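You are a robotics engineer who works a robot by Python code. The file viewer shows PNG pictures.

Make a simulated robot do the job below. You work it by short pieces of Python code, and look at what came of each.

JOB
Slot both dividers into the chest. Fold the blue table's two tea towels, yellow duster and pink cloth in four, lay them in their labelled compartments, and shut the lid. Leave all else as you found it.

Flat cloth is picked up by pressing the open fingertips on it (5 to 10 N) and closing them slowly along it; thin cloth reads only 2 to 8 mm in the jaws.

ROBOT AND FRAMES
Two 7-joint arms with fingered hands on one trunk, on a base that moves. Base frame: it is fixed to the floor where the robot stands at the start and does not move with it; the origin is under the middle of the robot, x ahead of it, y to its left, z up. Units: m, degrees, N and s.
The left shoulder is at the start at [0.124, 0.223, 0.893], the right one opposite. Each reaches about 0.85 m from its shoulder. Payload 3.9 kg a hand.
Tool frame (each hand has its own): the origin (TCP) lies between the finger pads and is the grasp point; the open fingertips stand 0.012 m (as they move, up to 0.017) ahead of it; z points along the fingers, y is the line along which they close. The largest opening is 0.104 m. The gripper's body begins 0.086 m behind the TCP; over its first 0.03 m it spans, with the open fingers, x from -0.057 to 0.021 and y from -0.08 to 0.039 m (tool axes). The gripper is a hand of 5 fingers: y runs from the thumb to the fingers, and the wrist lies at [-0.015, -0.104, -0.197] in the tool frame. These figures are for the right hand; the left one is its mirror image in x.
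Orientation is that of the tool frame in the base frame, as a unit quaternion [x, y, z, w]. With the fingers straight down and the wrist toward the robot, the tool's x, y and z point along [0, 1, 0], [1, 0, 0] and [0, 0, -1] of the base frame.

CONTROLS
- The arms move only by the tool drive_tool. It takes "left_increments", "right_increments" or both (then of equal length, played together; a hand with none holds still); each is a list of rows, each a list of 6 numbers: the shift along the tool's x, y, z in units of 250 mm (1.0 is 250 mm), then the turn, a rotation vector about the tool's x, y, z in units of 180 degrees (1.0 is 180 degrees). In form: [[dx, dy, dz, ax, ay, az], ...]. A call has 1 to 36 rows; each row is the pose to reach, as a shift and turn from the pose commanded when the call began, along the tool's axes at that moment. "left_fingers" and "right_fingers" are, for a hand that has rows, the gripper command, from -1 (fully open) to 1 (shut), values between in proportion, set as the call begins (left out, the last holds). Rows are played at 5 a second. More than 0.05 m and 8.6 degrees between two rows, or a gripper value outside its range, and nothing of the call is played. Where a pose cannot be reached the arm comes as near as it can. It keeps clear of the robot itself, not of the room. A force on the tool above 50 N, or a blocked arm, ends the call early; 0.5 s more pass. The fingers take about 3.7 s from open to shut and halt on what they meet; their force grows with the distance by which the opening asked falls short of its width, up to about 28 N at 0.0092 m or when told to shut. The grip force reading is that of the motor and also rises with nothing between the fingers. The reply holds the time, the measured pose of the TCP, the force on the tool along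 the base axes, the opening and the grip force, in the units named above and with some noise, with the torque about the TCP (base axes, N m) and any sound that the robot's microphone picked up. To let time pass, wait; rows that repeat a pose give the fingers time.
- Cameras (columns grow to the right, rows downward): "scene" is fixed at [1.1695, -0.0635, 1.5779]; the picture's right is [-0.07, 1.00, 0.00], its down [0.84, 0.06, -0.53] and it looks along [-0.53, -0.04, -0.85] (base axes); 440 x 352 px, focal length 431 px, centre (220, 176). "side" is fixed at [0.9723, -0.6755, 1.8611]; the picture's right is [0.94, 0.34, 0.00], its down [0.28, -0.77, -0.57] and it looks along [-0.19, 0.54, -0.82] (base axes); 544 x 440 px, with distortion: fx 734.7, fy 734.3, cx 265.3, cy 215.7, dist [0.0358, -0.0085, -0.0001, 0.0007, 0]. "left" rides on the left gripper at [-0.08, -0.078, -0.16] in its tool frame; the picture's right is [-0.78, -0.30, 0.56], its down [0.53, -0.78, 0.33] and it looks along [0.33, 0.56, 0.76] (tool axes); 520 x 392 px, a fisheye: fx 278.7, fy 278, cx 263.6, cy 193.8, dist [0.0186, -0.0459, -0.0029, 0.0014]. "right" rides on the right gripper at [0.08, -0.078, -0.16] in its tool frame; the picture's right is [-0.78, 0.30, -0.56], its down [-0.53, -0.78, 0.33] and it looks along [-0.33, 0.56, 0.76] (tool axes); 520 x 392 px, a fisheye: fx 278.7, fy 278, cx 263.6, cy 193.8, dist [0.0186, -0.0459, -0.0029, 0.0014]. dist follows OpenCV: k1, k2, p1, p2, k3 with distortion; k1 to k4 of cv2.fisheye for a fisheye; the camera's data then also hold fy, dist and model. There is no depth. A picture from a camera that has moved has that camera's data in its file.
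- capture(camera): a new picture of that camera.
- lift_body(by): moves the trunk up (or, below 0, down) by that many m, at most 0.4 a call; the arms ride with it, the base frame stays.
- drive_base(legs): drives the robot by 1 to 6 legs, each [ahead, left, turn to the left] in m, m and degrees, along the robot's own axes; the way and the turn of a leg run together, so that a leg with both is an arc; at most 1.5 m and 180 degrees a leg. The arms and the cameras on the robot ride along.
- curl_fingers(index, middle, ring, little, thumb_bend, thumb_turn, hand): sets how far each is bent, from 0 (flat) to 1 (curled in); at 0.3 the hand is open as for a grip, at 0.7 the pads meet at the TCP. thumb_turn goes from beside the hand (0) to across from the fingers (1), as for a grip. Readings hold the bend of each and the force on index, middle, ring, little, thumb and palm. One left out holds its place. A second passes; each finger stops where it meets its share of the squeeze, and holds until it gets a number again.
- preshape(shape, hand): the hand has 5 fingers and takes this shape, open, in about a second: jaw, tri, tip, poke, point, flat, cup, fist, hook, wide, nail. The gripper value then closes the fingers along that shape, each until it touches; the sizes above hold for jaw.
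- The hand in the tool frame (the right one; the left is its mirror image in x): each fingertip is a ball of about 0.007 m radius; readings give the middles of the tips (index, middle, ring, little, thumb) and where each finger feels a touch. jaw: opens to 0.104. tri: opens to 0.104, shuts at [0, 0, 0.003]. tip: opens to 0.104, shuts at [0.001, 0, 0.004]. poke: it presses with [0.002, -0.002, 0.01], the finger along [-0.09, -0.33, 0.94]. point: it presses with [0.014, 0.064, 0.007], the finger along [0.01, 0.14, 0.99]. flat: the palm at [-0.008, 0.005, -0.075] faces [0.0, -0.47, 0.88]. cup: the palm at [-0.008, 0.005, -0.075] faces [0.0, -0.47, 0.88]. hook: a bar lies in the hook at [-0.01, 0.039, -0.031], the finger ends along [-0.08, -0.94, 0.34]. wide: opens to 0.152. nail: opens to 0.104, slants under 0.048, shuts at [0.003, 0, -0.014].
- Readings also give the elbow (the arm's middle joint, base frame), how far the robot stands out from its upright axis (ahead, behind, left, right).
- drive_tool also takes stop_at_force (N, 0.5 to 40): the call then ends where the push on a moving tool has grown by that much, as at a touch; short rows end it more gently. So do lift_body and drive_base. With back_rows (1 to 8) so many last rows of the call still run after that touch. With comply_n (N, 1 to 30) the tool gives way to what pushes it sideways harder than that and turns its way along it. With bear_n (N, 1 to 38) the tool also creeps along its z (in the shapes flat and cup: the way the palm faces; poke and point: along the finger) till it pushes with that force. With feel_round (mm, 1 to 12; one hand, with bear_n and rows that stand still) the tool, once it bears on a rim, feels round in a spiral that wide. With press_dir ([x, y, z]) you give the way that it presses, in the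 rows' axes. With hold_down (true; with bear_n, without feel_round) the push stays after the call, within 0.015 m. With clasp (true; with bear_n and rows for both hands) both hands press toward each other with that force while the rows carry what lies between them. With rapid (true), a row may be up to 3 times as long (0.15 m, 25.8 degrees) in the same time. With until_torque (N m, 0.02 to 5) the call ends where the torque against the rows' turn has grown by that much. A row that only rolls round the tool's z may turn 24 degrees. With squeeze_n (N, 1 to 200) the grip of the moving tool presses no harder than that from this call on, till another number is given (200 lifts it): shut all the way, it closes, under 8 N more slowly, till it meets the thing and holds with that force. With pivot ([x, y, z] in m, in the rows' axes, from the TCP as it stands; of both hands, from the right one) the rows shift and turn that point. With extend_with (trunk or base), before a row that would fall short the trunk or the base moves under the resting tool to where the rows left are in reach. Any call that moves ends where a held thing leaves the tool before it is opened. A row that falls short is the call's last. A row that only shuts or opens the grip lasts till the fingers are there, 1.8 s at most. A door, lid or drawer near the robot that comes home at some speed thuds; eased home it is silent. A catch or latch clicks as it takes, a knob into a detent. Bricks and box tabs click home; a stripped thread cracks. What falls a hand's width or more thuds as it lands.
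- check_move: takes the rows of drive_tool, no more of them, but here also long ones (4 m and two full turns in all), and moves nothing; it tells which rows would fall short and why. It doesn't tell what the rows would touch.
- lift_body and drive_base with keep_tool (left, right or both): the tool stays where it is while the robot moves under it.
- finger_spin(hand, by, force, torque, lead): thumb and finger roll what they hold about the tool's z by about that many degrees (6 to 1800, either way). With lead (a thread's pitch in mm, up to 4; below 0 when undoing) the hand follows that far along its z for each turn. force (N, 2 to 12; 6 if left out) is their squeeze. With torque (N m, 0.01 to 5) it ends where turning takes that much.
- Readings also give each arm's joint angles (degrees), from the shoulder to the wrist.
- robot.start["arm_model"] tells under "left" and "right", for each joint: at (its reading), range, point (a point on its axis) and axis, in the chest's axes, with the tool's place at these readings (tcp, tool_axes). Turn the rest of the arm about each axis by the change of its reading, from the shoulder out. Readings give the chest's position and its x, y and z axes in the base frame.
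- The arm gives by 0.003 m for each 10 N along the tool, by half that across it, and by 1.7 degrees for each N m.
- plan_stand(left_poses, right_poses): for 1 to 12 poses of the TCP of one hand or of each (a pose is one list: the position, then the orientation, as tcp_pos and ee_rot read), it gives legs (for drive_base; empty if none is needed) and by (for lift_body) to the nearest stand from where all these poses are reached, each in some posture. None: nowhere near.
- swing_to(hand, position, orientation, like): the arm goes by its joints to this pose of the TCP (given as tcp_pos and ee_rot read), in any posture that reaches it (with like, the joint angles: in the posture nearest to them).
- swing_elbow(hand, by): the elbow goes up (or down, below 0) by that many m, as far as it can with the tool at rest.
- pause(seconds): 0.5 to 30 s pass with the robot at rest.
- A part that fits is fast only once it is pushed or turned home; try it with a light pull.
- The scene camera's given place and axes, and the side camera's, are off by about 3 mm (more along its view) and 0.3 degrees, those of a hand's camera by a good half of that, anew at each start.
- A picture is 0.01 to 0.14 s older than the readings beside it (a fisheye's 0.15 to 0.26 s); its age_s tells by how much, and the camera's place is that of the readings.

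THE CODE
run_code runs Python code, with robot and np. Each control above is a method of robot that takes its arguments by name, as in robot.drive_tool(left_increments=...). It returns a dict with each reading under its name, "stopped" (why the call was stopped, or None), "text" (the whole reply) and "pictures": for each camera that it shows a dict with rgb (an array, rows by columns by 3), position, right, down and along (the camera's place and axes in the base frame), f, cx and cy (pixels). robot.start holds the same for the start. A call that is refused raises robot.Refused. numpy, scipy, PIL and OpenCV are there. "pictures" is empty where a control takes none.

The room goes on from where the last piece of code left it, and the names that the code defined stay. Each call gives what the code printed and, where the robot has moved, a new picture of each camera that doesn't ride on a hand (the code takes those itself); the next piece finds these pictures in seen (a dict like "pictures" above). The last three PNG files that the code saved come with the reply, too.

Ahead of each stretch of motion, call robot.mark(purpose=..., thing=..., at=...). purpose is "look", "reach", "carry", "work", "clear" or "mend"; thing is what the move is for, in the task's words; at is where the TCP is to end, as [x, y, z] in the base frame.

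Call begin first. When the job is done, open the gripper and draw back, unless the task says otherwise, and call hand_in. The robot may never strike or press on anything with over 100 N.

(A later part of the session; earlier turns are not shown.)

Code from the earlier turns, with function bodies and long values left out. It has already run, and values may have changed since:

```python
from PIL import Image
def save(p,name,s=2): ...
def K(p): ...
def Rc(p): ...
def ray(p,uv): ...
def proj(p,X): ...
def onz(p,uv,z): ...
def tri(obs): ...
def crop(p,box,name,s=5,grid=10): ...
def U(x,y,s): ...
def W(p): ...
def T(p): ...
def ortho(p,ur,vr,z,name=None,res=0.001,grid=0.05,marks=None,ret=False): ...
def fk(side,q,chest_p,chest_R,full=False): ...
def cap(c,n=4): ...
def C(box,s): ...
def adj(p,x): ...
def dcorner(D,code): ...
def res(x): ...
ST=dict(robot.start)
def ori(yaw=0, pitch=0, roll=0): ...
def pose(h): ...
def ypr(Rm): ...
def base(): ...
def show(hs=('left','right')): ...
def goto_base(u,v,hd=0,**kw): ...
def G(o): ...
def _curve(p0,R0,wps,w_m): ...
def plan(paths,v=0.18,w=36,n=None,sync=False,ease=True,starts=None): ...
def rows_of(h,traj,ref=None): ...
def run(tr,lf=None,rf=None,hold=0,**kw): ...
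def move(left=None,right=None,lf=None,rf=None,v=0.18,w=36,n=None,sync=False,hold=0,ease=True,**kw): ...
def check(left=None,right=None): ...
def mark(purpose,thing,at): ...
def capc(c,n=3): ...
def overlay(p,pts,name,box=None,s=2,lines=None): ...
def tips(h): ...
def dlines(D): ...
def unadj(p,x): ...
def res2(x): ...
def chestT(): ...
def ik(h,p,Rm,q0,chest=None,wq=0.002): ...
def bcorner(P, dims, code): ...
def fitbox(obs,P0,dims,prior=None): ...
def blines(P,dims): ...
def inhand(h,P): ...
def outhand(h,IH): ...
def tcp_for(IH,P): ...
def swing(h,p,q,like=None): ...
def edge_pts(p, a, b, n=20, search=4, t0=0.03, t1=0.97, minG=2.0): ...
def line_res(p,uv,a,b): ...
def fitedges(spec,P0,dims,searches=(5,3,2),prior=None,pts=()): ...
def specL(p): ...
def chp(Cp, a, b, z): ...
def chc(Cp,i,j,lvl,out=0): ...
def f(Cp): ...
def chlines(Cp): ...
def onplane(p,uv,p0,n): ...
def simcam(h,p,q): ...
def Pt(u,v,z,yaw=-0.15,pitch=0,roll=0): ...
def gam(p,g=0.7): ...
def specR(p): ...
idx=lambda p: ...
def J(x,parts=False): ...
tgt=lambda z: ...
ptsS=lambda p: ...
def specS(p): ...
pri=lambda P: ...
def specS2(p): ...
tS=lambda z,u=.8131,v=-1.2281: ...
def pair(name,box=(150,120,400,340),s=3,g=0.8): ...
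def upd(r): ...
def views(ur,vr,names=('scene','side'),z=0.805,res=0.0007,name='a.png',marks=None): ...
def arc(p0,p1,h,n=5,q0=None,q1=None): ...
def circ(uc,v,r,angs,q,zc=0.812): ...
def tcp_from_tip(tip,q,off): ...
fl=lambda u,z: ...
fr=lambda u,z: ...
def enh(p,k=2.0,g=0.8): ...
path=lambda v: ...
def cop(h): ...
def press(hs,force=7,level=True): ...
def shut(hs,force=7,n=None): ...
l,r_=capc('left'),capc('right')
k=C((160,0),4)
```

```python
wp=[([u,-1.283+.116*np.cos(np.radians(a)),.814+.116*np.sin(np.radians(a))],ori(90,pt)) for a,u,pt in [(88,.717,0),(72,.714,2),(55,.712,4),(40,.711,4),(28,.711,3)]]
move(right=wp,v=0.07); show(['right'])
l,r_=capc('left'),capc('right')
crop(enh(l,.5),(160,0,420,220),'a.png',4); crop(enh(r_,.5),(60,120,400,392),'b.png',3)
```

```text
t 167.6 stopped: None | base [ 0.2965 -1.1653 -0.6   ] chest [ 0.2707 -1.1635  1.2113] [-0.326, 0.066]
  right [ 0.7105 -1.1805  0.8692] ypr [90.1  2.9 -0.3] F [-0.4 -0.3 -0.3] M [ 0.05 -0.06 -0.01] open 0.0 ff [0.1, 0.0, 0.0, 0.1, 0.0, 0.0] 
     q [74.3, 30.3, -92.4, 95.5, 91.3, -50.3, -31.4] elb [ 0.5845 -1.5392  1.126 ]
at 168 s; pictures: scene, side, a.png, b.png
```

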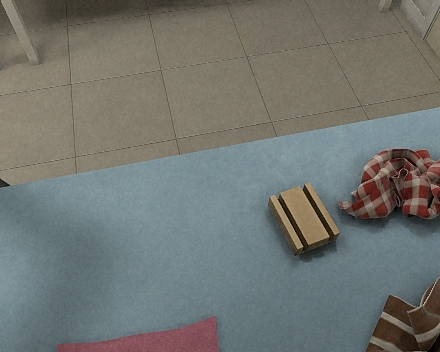

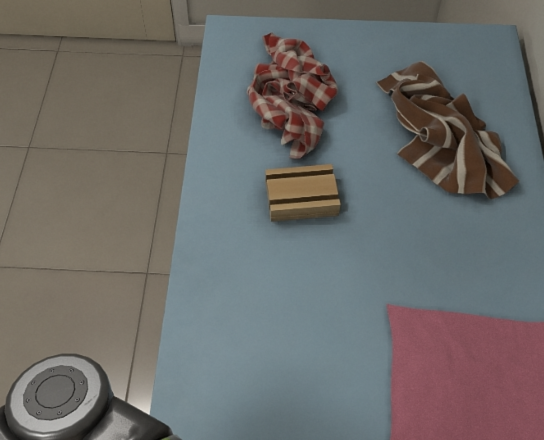

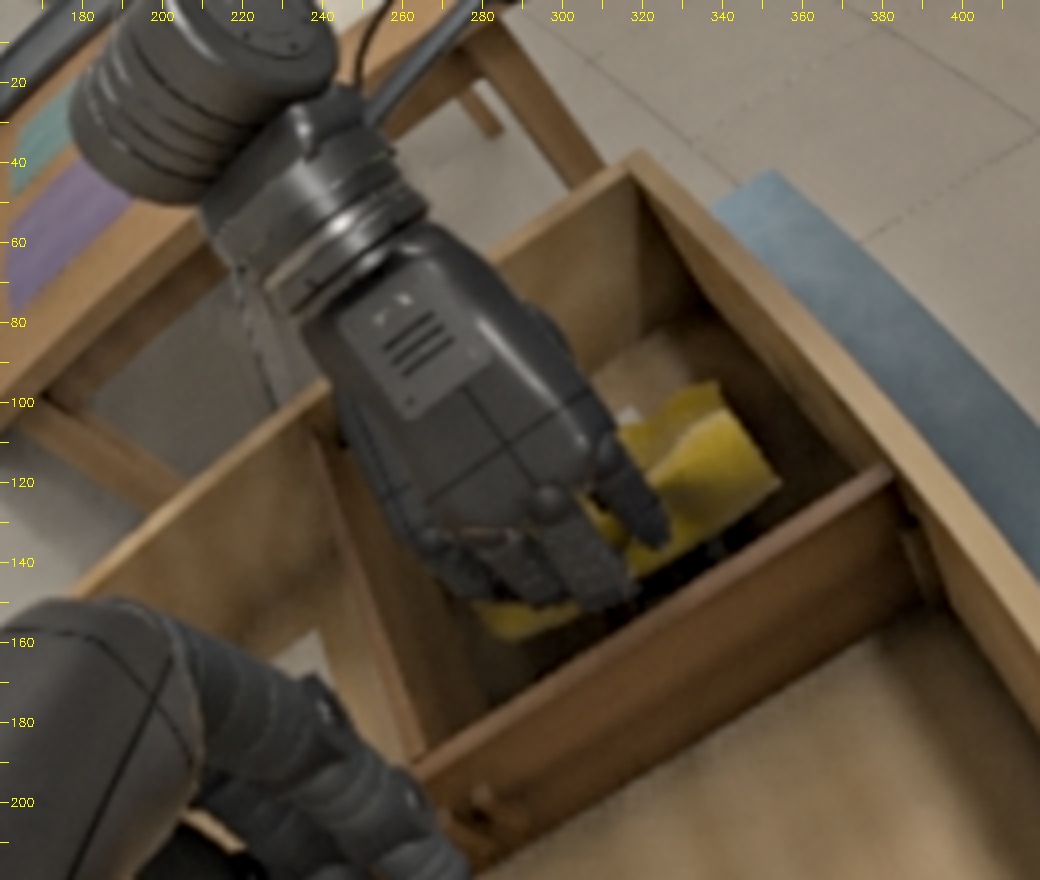

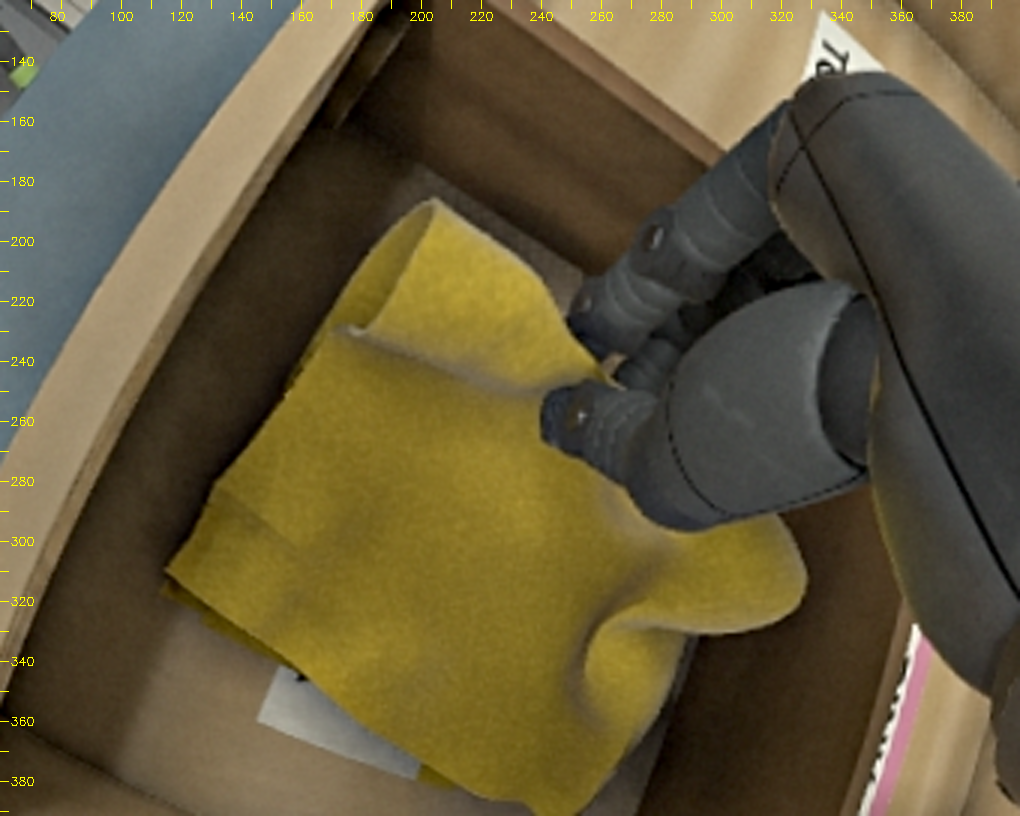

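```python
move(right=[([.711,-1.174,.862],ori(90,0))],v=0.04,stop_at_force=4)
mark('clear','yellow duster',[.711,-1.19,.93])
move(right=[([.711,-1.176,.866],ori(90,0))],rf=G(.022),n=4)
move(right=[([.711,-1.172,.895],ori(90,0)),([.711,-1.19,.935],ori(90,0))],v=0.08); show(['right'])
l,r_=capc('left'),capc('right')
crop(enh(l,.5),(160,0,420,220),'a.png',4); crop(enh(r_,.5),(60,120,400,392),'b.png',3)
```

```text
t 171.6 stopped: None | base [ 0.2965 -1.1653 -0.6   ] chest [ 0.2707 -1.1637  1.2106] [-0.326, 0.066]
  right [ 0.71   -1.1877  0.9354] ypr [90.4  0.1 -0.3] F [-0.1 -0.2 -0.1] M [ 0.03 -0.02  0.  ] open 0.0228 ff [0.0, 0.0, 0.0, 0.0, 0.0, 0.0] 
     q [79.1, 34.2, -88.1, 100.3, 97.4, -54.0, -31.3] elb [ 0.5806 -1.5589  1.153 ]
at 172 s; pictures: scene, side, a.png, b.png
```

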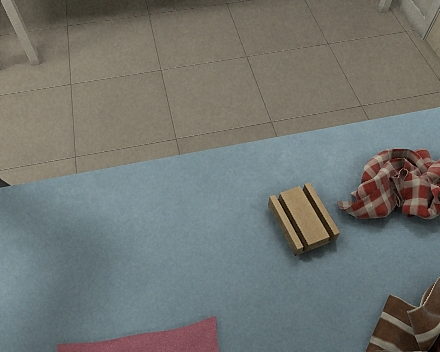

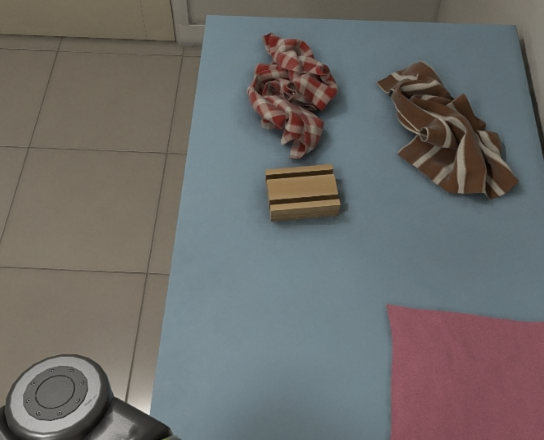

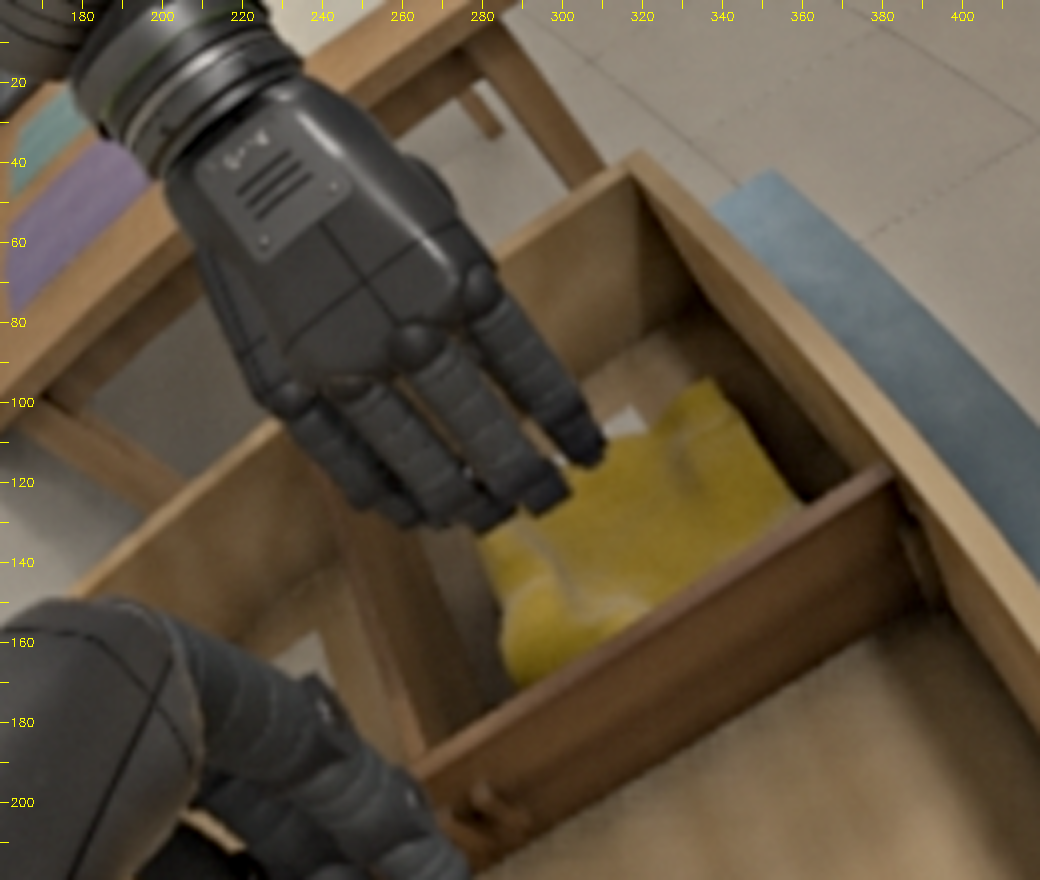

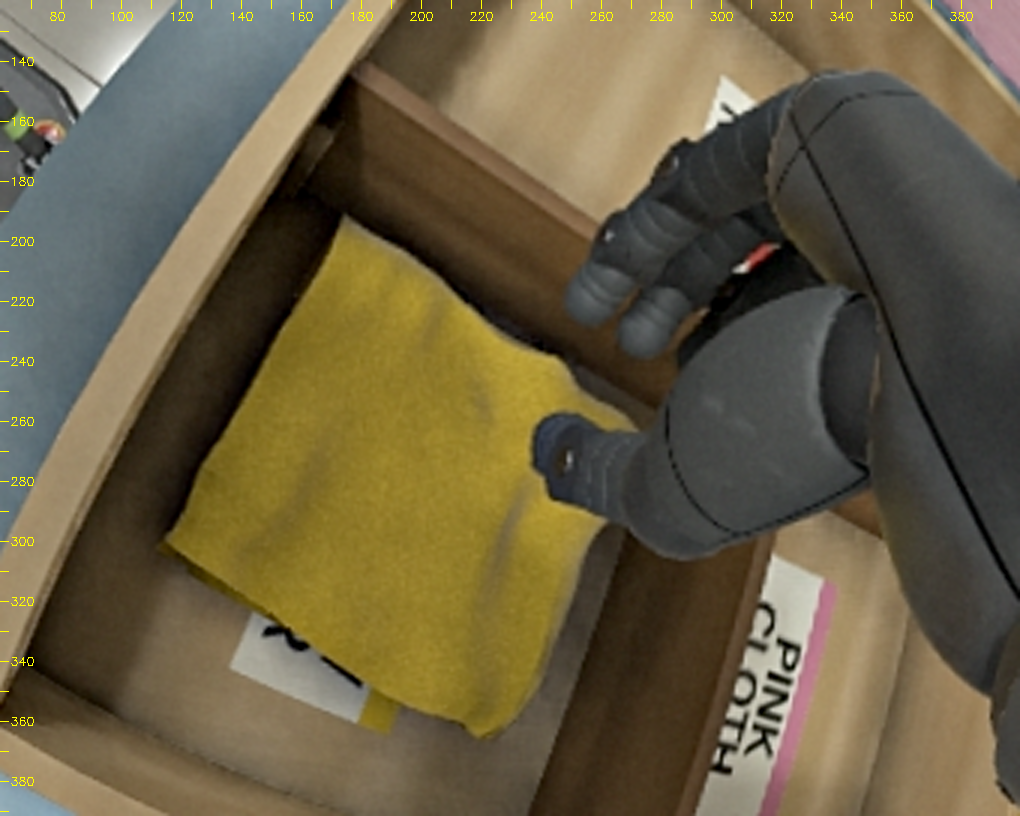

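```python
r_prev=r_
mark('reach','pink cloth',[1.028,-.633,.813])
move(right=[([.76,-1.25,.985],ori(45,0)),([.83,-1.295,1.0],ori(-3,-.4))],left=[([.80,-1.02,1.02],ori(-45,0)),([.84,-1.045,1.0],ori(-3,-.4))],lf=G(.05),rf=G(.05),sync=True,w=40); show()
l,r_=capc('left'),capc('right')
Image.fromarray(np.hstack([ortho(enh(p,.5),(0.6,0.85),(-1.36,-1.1),0.82,None,res=0.0005) for p in (r_prev,r_)])).save('a.png')
goto_base(0.38,-0.52); show()
views((0.85,1.25),(-0.72,-0.3),names=('left','right'),name='b.png');
```

```text
t 175.7 stopped: None | base [ 0.2965 -1.1653 -0.6   ] chest [ 0.2709 -1.1643  1.2113] [-0.326, 0.066]
  left [ 0.8393 -1.0437  1.0006] ypr [-2.9 -0.6  0. ] F [-0.4  0.1  0. ] M [-0.03 -0.05  0.  ] open 0.0495 ff [0.1, 0.0, 0.1, 0.1, 0.0, 0.1] 
     q [82.6, 37.7, -81.2, 101.9, 50.8, -77.0, 63.8] elb [ 0.5832 -0.7607  1.175 ]
  right [ 0.8292 -1.2942  1.0001] ypr [-2.9 -0.5 -0.2] F [-0.2 -0.2  0. ] M [ 0.02 -0.03  0.02] open 0.0495 ff [0.0, 0.0, 0.0, 0.1, 0.0, 0.0] 
     q [88.8, 36.6, -89.6, 103.1, 52.4, -77.0, 73.0] elb [ 0.578  -1.5706  1.201 ]
t 179.7 stopped: None | base [ 0.3792 -0.5227 -0.6   ] chest [ 0.3561 -0.5201  1.2113] [-0.326, 0.066]
  left [ 0.9239 -0.3962  1.0003] ypr [-2.5 -0.6  0. ] F [-0.2 -0.1  0.3] M [ 0.02 -0.02  0.  ] open 0.0495 ff [0.1, 0.0, 0.0, 0.1, 0.1, 0.0] 
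     q [82.5, 37.7, -81.3, 101.9, 50.8, -77.0, 63.8] elb [ 0.6659 -0.1136  1.174 ]
  right [ 0.9154 -0.6465  1.    ] ypr [-2.6 -0.5 -0.2] F [-0.2 -0.1 -0.1] M [ 0.02 -0.04  0.01] open 0.0495 ff [0.1, 0.1, 0.1, 0.0, 0.0, 0.0] 
     q [88.8, 36.5, -89.6, 103.1, 52.4, -77.1, 73.0] elb [ 0.6659 -0.9241  1.201 ]
at 180 s; pictures: scene, side, a.png, b.png
```

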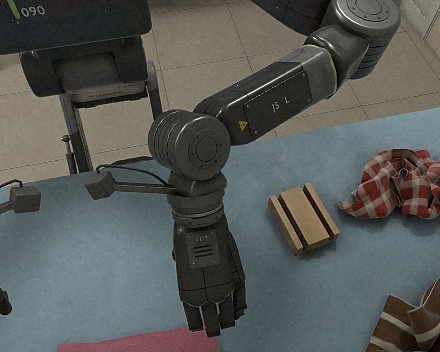

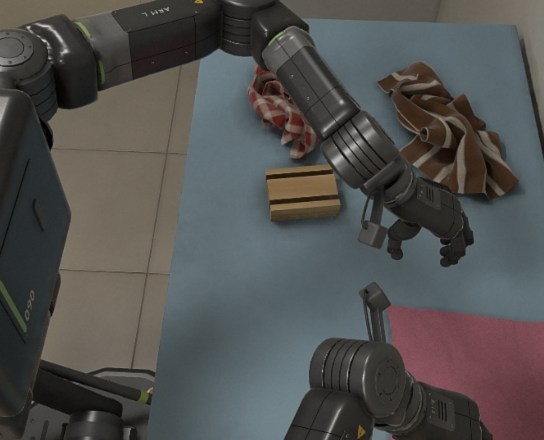

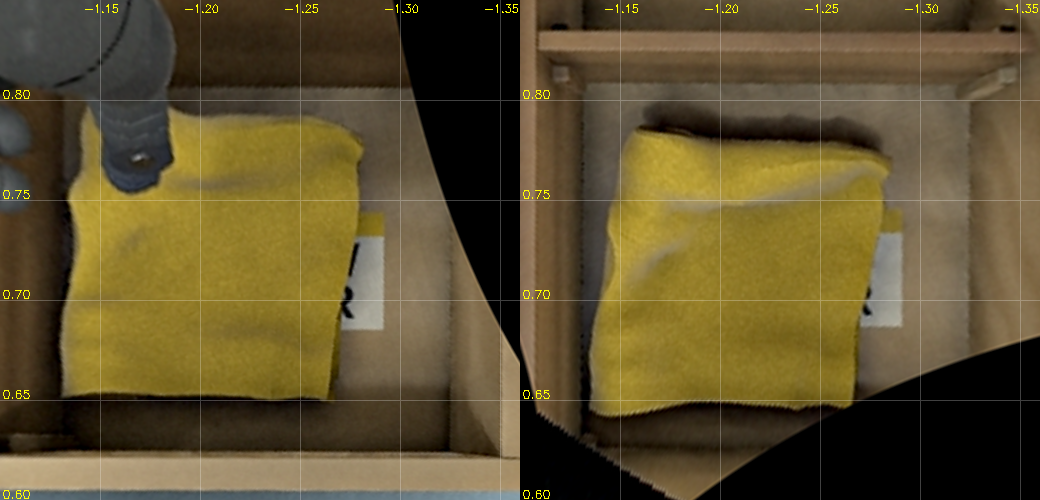

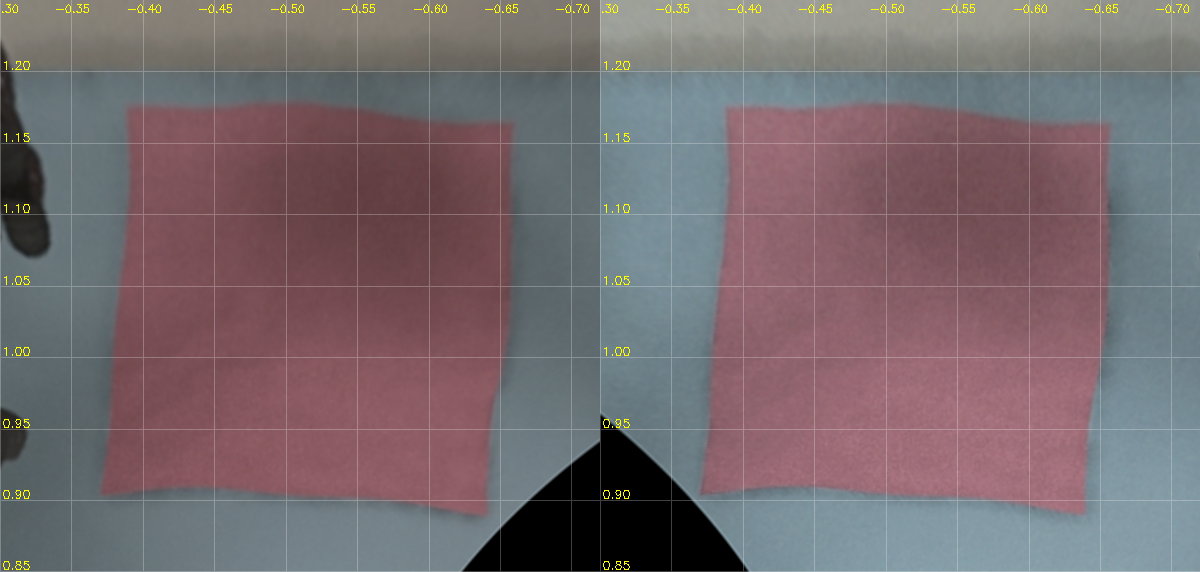

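```python
gL=np.array([1.040,-.407,.819]); gR=np.array([1.028,-.632,.819]); qq=ori(-3,-.4)
check(left=[(gL,qq)],right=[(gR,qq)])
move(left=[(gL+[-.015,0,.05],qq),(gL,qq)],right=[(gR+[-.015,0,.05],qq),(gR,qq)],sync=True)
mark('work','pink cloth',gR)
press(['left','right'],7); show()
shut(['left','right'],7); show(); print(ST['left_fingertips'],ST['right_fingertips'])
pair('a.png');
```

```text
every row is in reach
left fingertips at the last pose, as now bent (base frame): [[1.147, -0.083, 0.815], [1.143, -0.067, 0.815], [1.138, -0.05, 0.819], [1.138, -0.035, 0.831], [1.082, -0.093, 0.815]]
right fingertips at the last pose, as now bent (base frame): [[1.198, -0.29, 0.815], [1.202, -0.307, 0.815], [1.206, -0.322, 0.819], [1.213, -0.337, 0.832], [1.136, -0.312, 0.816]]
  press left F 6.8 cop 0.0007 z 0.8121 pitch -0.5 -> 0.0
  press right F 7.8 cop -0.0249 z 0.8121 pitch -0.3 -> 0.64
  press left F 5.8 cop 0.0058 z 0.8121 pitch -0.6 -> 0.0
  press right F 8.5 cop -0.01 z 0.8126 pitch 0.1 -> 0.0
t 185.1 stopped: None | base [ 0.3793 -0.5225 -0.6   ] chest [ 0.355  -0.5194  1.2111] [-0.326, 0.066]
  left [ 1.0419 -0.4072  0.8121] ypr [-3.2 -0.6 -0.1] F [-1.  -0.1  5.8] M [ 0.09 -0.04  0.04] open 0.0498 ff [0.1, 0.0, 0.0, 0.1, 0.0, 0.0] 
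     q [68.7, 16.5, -85.7, 52.2, 46.0, -46.4, 48.5] elb [ 0.6924 -0.2253  1.091 ]
  right [ 1.029  -0.6312  0.8126] ypr [-3.   0.1  0.2] F [-0.9 -1.1  8.5] M [-0.01  0.09  0.03] open 0.0492 ff [0.1, 0.0, 0.0, 0.0, 0.0, 0.1] 
     q [71.7, 16.0, -93.0, 55.5, 45.6, -49.5, 61.1] elb [ 0.6936 -0.8165  1.104 ]
t 189.1 stopped: None | base [ 0.3793 -0.5225 -0.6   ] chest [ 0.355  -0.5193  1.2111] [-0.326, 0.066]
  left [ 1.0413 -0.4086  0.8126] ypr [-3.2 -0.5 -0.3] F [ 0.3 -1.7  6.9] M [0.01 0.06 0.02] open 0.0 ff [0.0, 0.0, 0.0, 0.1, 0.0, 0.1] 
     q [68.6, 16.5, -85.5, 52.5, 45.9, -46.5, 48.8] elb [ 0.6927 -0.2243  1.091 ]
  right [ 1.0285 -0.6297  0.8126] ypr [-3.   0.   0.4] F [-0.6  1.8  7.5] M [0.07 0.02 0.02] open 0.0 ff [0.0, 0.0, 0.0, 0.0, 0.0, 0.1] 
     q [71.6, 16.1, -92.9, 55.7, 45.5, -49.4, 61.3] elb [ 0.6936 -0.8165  1.104 ]
[[-0.0065, 0.0048, 0.0053], [0.0091, 0.0027, 0.0041], [0.0285, 0.0001, 0.0005], [0.0434, 0.0014, -0.013], [-0.0001, -0.0101, 0.0033]] [[0.0068, 0.002, 0.0042], [-0.0081, 0.0033, 0.0035], [-0.0264, -0.0002, 0.0003], [-0.0425, 0.001, -0.012], [0.0009, -0.012, 0.0025]]
at 189 s; pictures: scene, side, a.png
```

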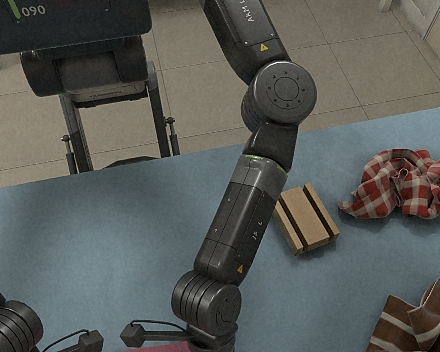

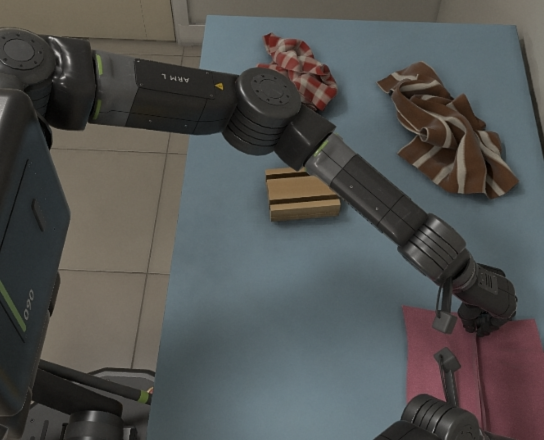

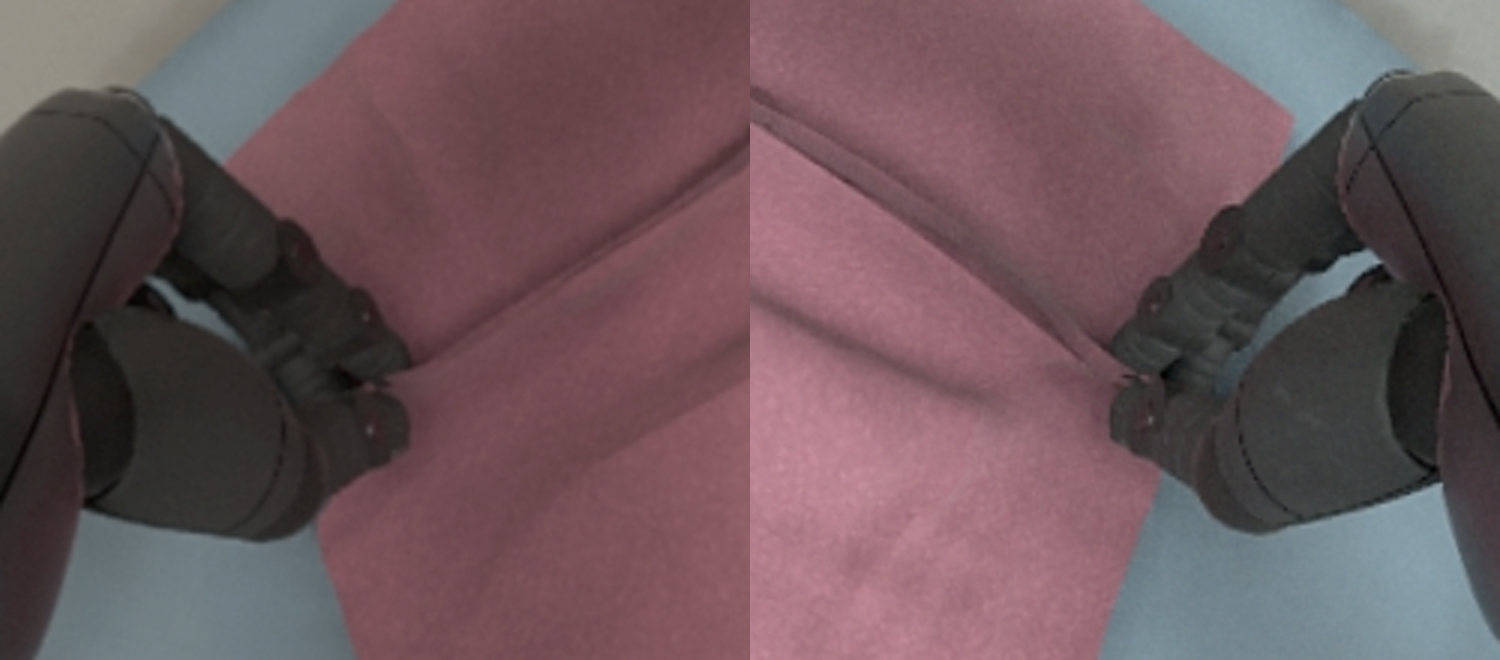

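```python
mark('work','pink cloth',[.84,-.631,.83])
move(left=[([1.036,-.409,.90],qq),([1.01,-.408,.975],ori(0,0))],right=[([1.026,-.630,.90],qq),([1.01,-.631,.975],ori(0,0))],v=0.11,sync=True); show()
a,b=pair('a.png',box=(150,60,520,392),s=2)
```

```text
t 191.6 stopped: None | base [ 0.3793 -0.5225 -0.6   ] chest [ 0.3572 -0.5193  1.2113] [-0.326, 0.066]
  left [ 1.0097 -0.4078  0.9707] ypr [-0.   0.1  0.2] F [ 0.1 -3.7 -0.1] M [0.03 0.01 0.03] open 0.0 ff [0.0, 0.0, 0.0, 0.1, 0.1, 0.0] 
     q [80.8, 25.9, -80.8, 77.0, 50.2, -69.8, 55.2] elb [ 0.6958 -0.173   1.161 ]
  right [ 1.0105 -0.6313  0.9712] ypr [-0.2  0.  -0.3] F [-0.3  3.  -0.4] M [ 0.03 -0.06 -0.01] open 0.0 ff [0.0, 0.0, 0.1, 0.0, 0.0, 0.0] 
     q [84.8, 25.1, -87.4, 76.0, 53.8, -66.5, 57.4] elb [ 0.6954 -0.8651  1.179 ]
at 193 s; pictures: scene, side, a.png
```

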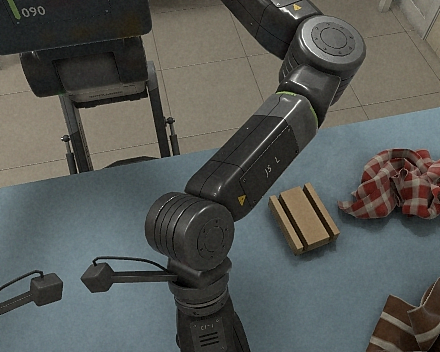

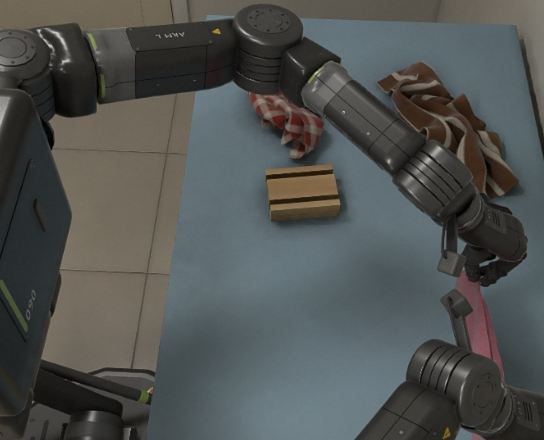

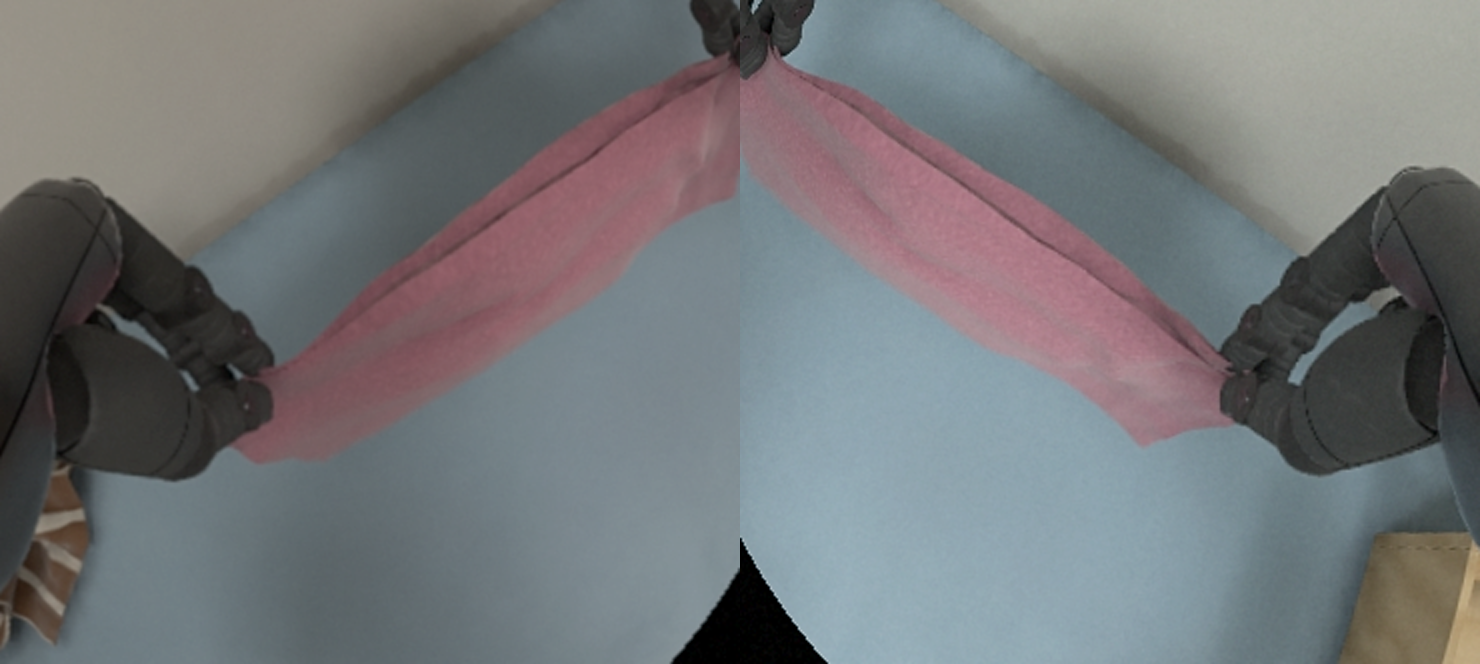

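```python
path=lambda v:[([.995,v,.94],ori(0,-3)),([.955,v,.898],ori(0,-9)),([.90,v,.857],ori(0,-16)),([.855,v,.830],ori(0,-22))]
move(left=path(-.4095),right=path(-.629),v=0.09); show()
pair('b.png',box=(150,60,520,392),s=2)
pL,qL=pose('left'); pR,qR=pose('right')
mark('clear','pink cloth',[.88,-.60,.93])
move(left=[(pL+[0,0,.004],None)],right=[(pR+[0,0,.004],None)],lf=G(.03),rf=G(.03),n=5)
move(left=[(pL+[-.01,0,.05],None),([.86,-.30,.97],ori(-45,0))],right=[(pR+[-.01,0,.05],None),([.88,-.60,.93],ori(45,0))],sync=True); show()
P5=views((0.78,1.05),(-0.72,-0.3),names=('side','left','right'),name='a.png')
save(enh(P5['left'],.7),'c.png')
```

```text
t 196.8 stopped: None | base [ 0.3793 -0.5225 -0.6   ] chest [ 0.3553 -0.5194  1.2114] [-0.326, 0.066]
  left [ 0.855  -0.4093  0.8291] ypr [  0.2 -22.1   0.2] F [-0.  -1.8  0.3] M [0.01 0.06 0.03] open 0.0 ff [0.0, 0.0, 0.0, 0.1, 0.0, 0.1] 
     q [54.6, 38.3, -93.8, 112.0, -8.0, -74.9, 95.4] elb [ 0.6133 -0.1112  1.05  ]
  right [ 0.8548 -0.6306  0.83  ] ypr [  0.1 -21.6  -0.2] F [-0.9  0.9 -0.3] M [ 0.09 -0.11  0.06] open 0.0 ff [0.0, 0.1, 0.0, 0.1, 0.1, 0.1] 
     q [60.4, 37.3, -100.2, 111.7, -5.7, -74.5, 99.2] elb [ 0.6242 -0.927   1.07  ]
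t 202.3 stopped: None | base [ 0.3793 -0.5225 -0.6   ] chest [ 0.3558 -0.5187  1.2118] [-0.326, 0.066]
  left [ 0.8599 -0.3003  0.9698] ypr [-45.2  -0.1  -0.1] F [ 0.1 -0.   0.4] M [0.03 0.02 0.  ] open 0.0306 ff [0.0, 0.0, 0.0, 0.1, 0.1, 0.0] 
     q [88.5, 62.1, -94.7, 106.4, 87.1, -46.5, -0.3] elb [ 0.5686 -0.018   1.203 ]
  right [ 0.8799 -0.6005  0.9299] ypr [45.1 -0.1 -0.1] F [-0.2 -0.   0. ] M [ 0.01 -0.02  0.01] open 0.0294 ff [0.1, 0.0, 0.1, 0.0, 0.1, 0.1] 
     q [91.8, 38.4, -106.3, 100.5, 71.6, -39.4, 26.1] elb [ 0.6598 -0.9337  1.21  ]
at 202 s; pictures: scene, side, b.png, a.png, c.png
```

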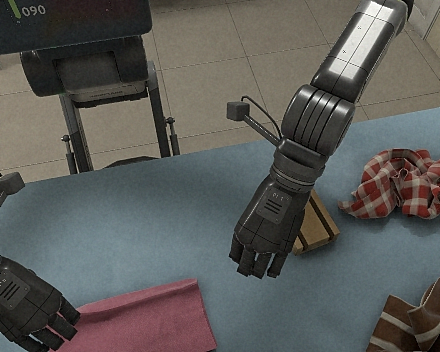

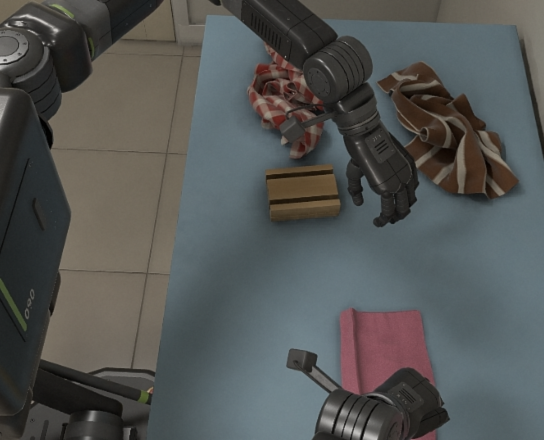

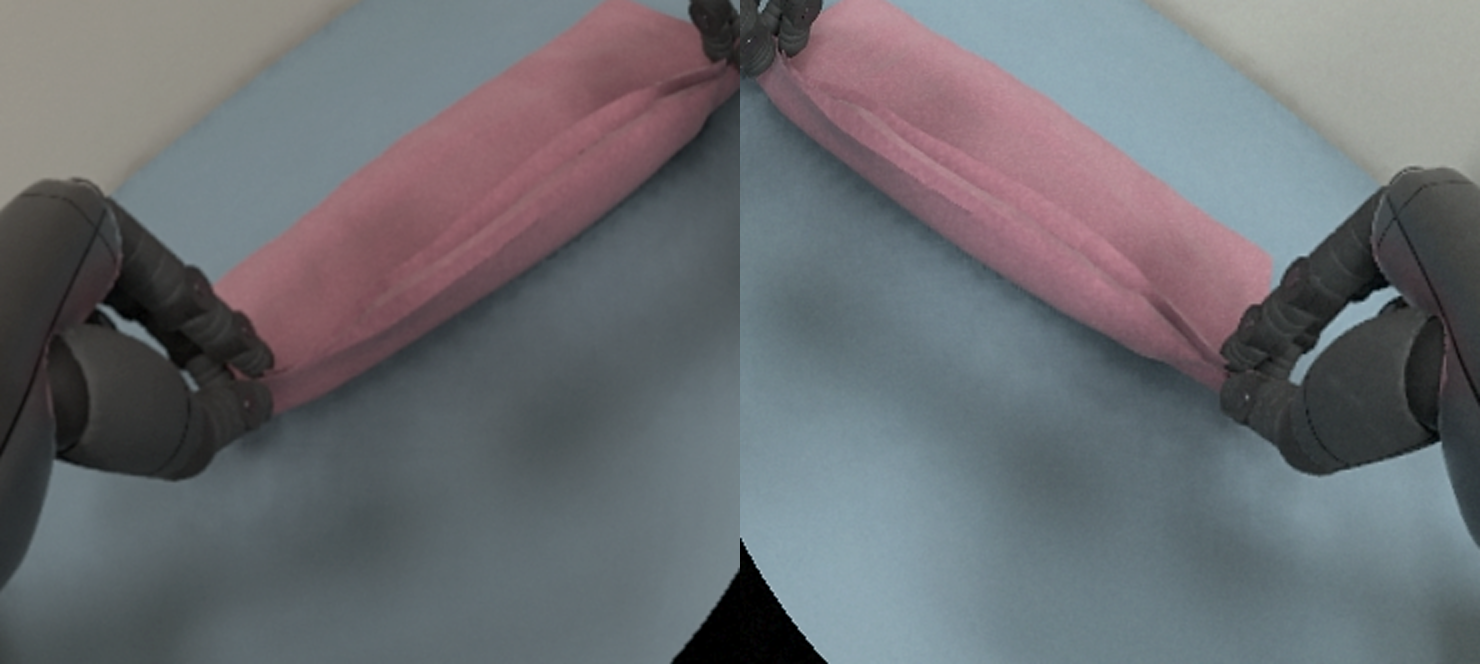

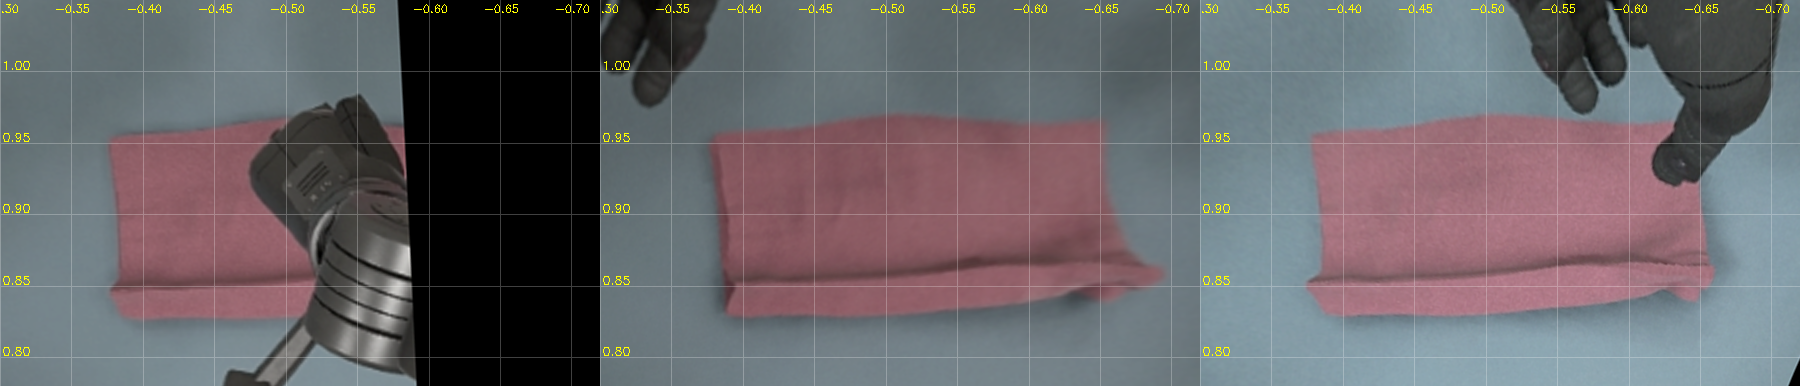

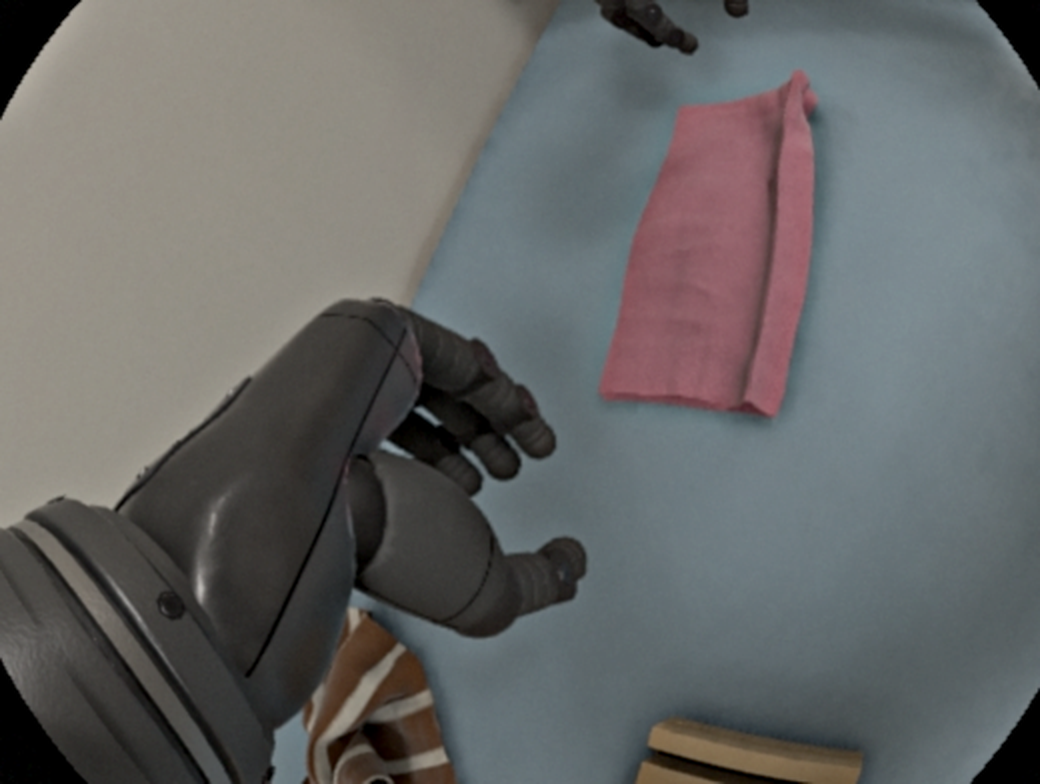

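```python
g=np.array([.880,-.518,.819])
mark('reach','pink cloth',g)
move(right=[(g+[0,-.005,.045],ori(87,-.3)),(g,ori(92,-.3))],rf=G(.056))
mark('work','pink cloth',g)
press(['right'],8); 
shut(['right'],8); show(['right']); print(ST['right_fingertips'])
save(enh(capc('right'),.7),'a.png')
mark('carry','pink cloth',[.91,-1.19,.86])
move(right=[([.885,-.522,.93],ori(91,0)),([.905,-.575,1.06],ori(90,0))],left=[([.86,-.31,1.0],ori(-65,0)),([.89,-.33,1.03],ori(-88,0))],v=0.1,sync=True); show()
l,r_=capc('left'),capc('right'); sc_=capc('scene')
save(enh(l,.5),'b.png'); save(enh(r_,.5),'c.png')
```

```text
press right F 7.8 cop -0.0187 z 0.8125 pitch -0.3 -> 0.41
  press right F 7.8 cop 0.0124 z 0.8126 pitch -0.1 -> 0.0
t 211.7 stopped: None | base [ 0.3793 -0.5225 -0.6   ] chest [ 0.3553 -0.518   1.2103] [-0.326, 0.066]
  right [ 0.8814 -0.5168  0.8134] ypr [92.1  0.  -0.1] F [-0.1 -0.5  7.9] M [ 0.04  0.02 -0.01] open 0.0 ff [0.0, 0.1, 0.0, 0.0, 0.0, 0.0] 
     q [72.0, 17.4, -94.7, 63.4, 111.2, -49.3, -60.7] elb [ 0.6925 -0.8234  1.105 ]
[[0.0052, 0.0043, 0.0048], [-0.0119, 0.0055, 0.0039], [-0.0285, 0.0013, 0.0011], [-0.043, 0.0022, -0.0118], [-0.0002, -0.01, 0.0024]]
t 215.4 stopped: None | base [ 0.3793 -0.5225 -0.6   ] chest [ 0.3567 -0.5188  1.2116] [-0.326, 0.066]
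  left [ 0.8904 -0.3309  1.0295] ypr [-88.4   0.1  -0.3] F [-0.1 -0.5  0.4] M [ 0.09 -0.02  0.01] open 0.0306 ff [0.0, 0.1, 0.1, 0.0, 0.1, 0.1] 
     q [89.7, 46.1, -84.8, 79.5, 119.1, -73.2, -58.0] elb [ 0.6387 -0.0761  1.208 ]
  right [ 0.9045 -0.576   1.0558] ypr [89.7 -0.   0.3] F [-0.4 -0.2 -0.3] M [ 0.04 -0.04 -0.01] open 0.0 ff [0.1, 0.1, 0.1, 0.0, 0.1, 0.0] 
     q [94.3, 27.8, -87.6, 73.1, 118.8, -68.9, -48.7] elb [ 0.6898 -0.8801  1.23  ]
at 216 s; pictures: scene, side, a.png, b.png, c.png
```

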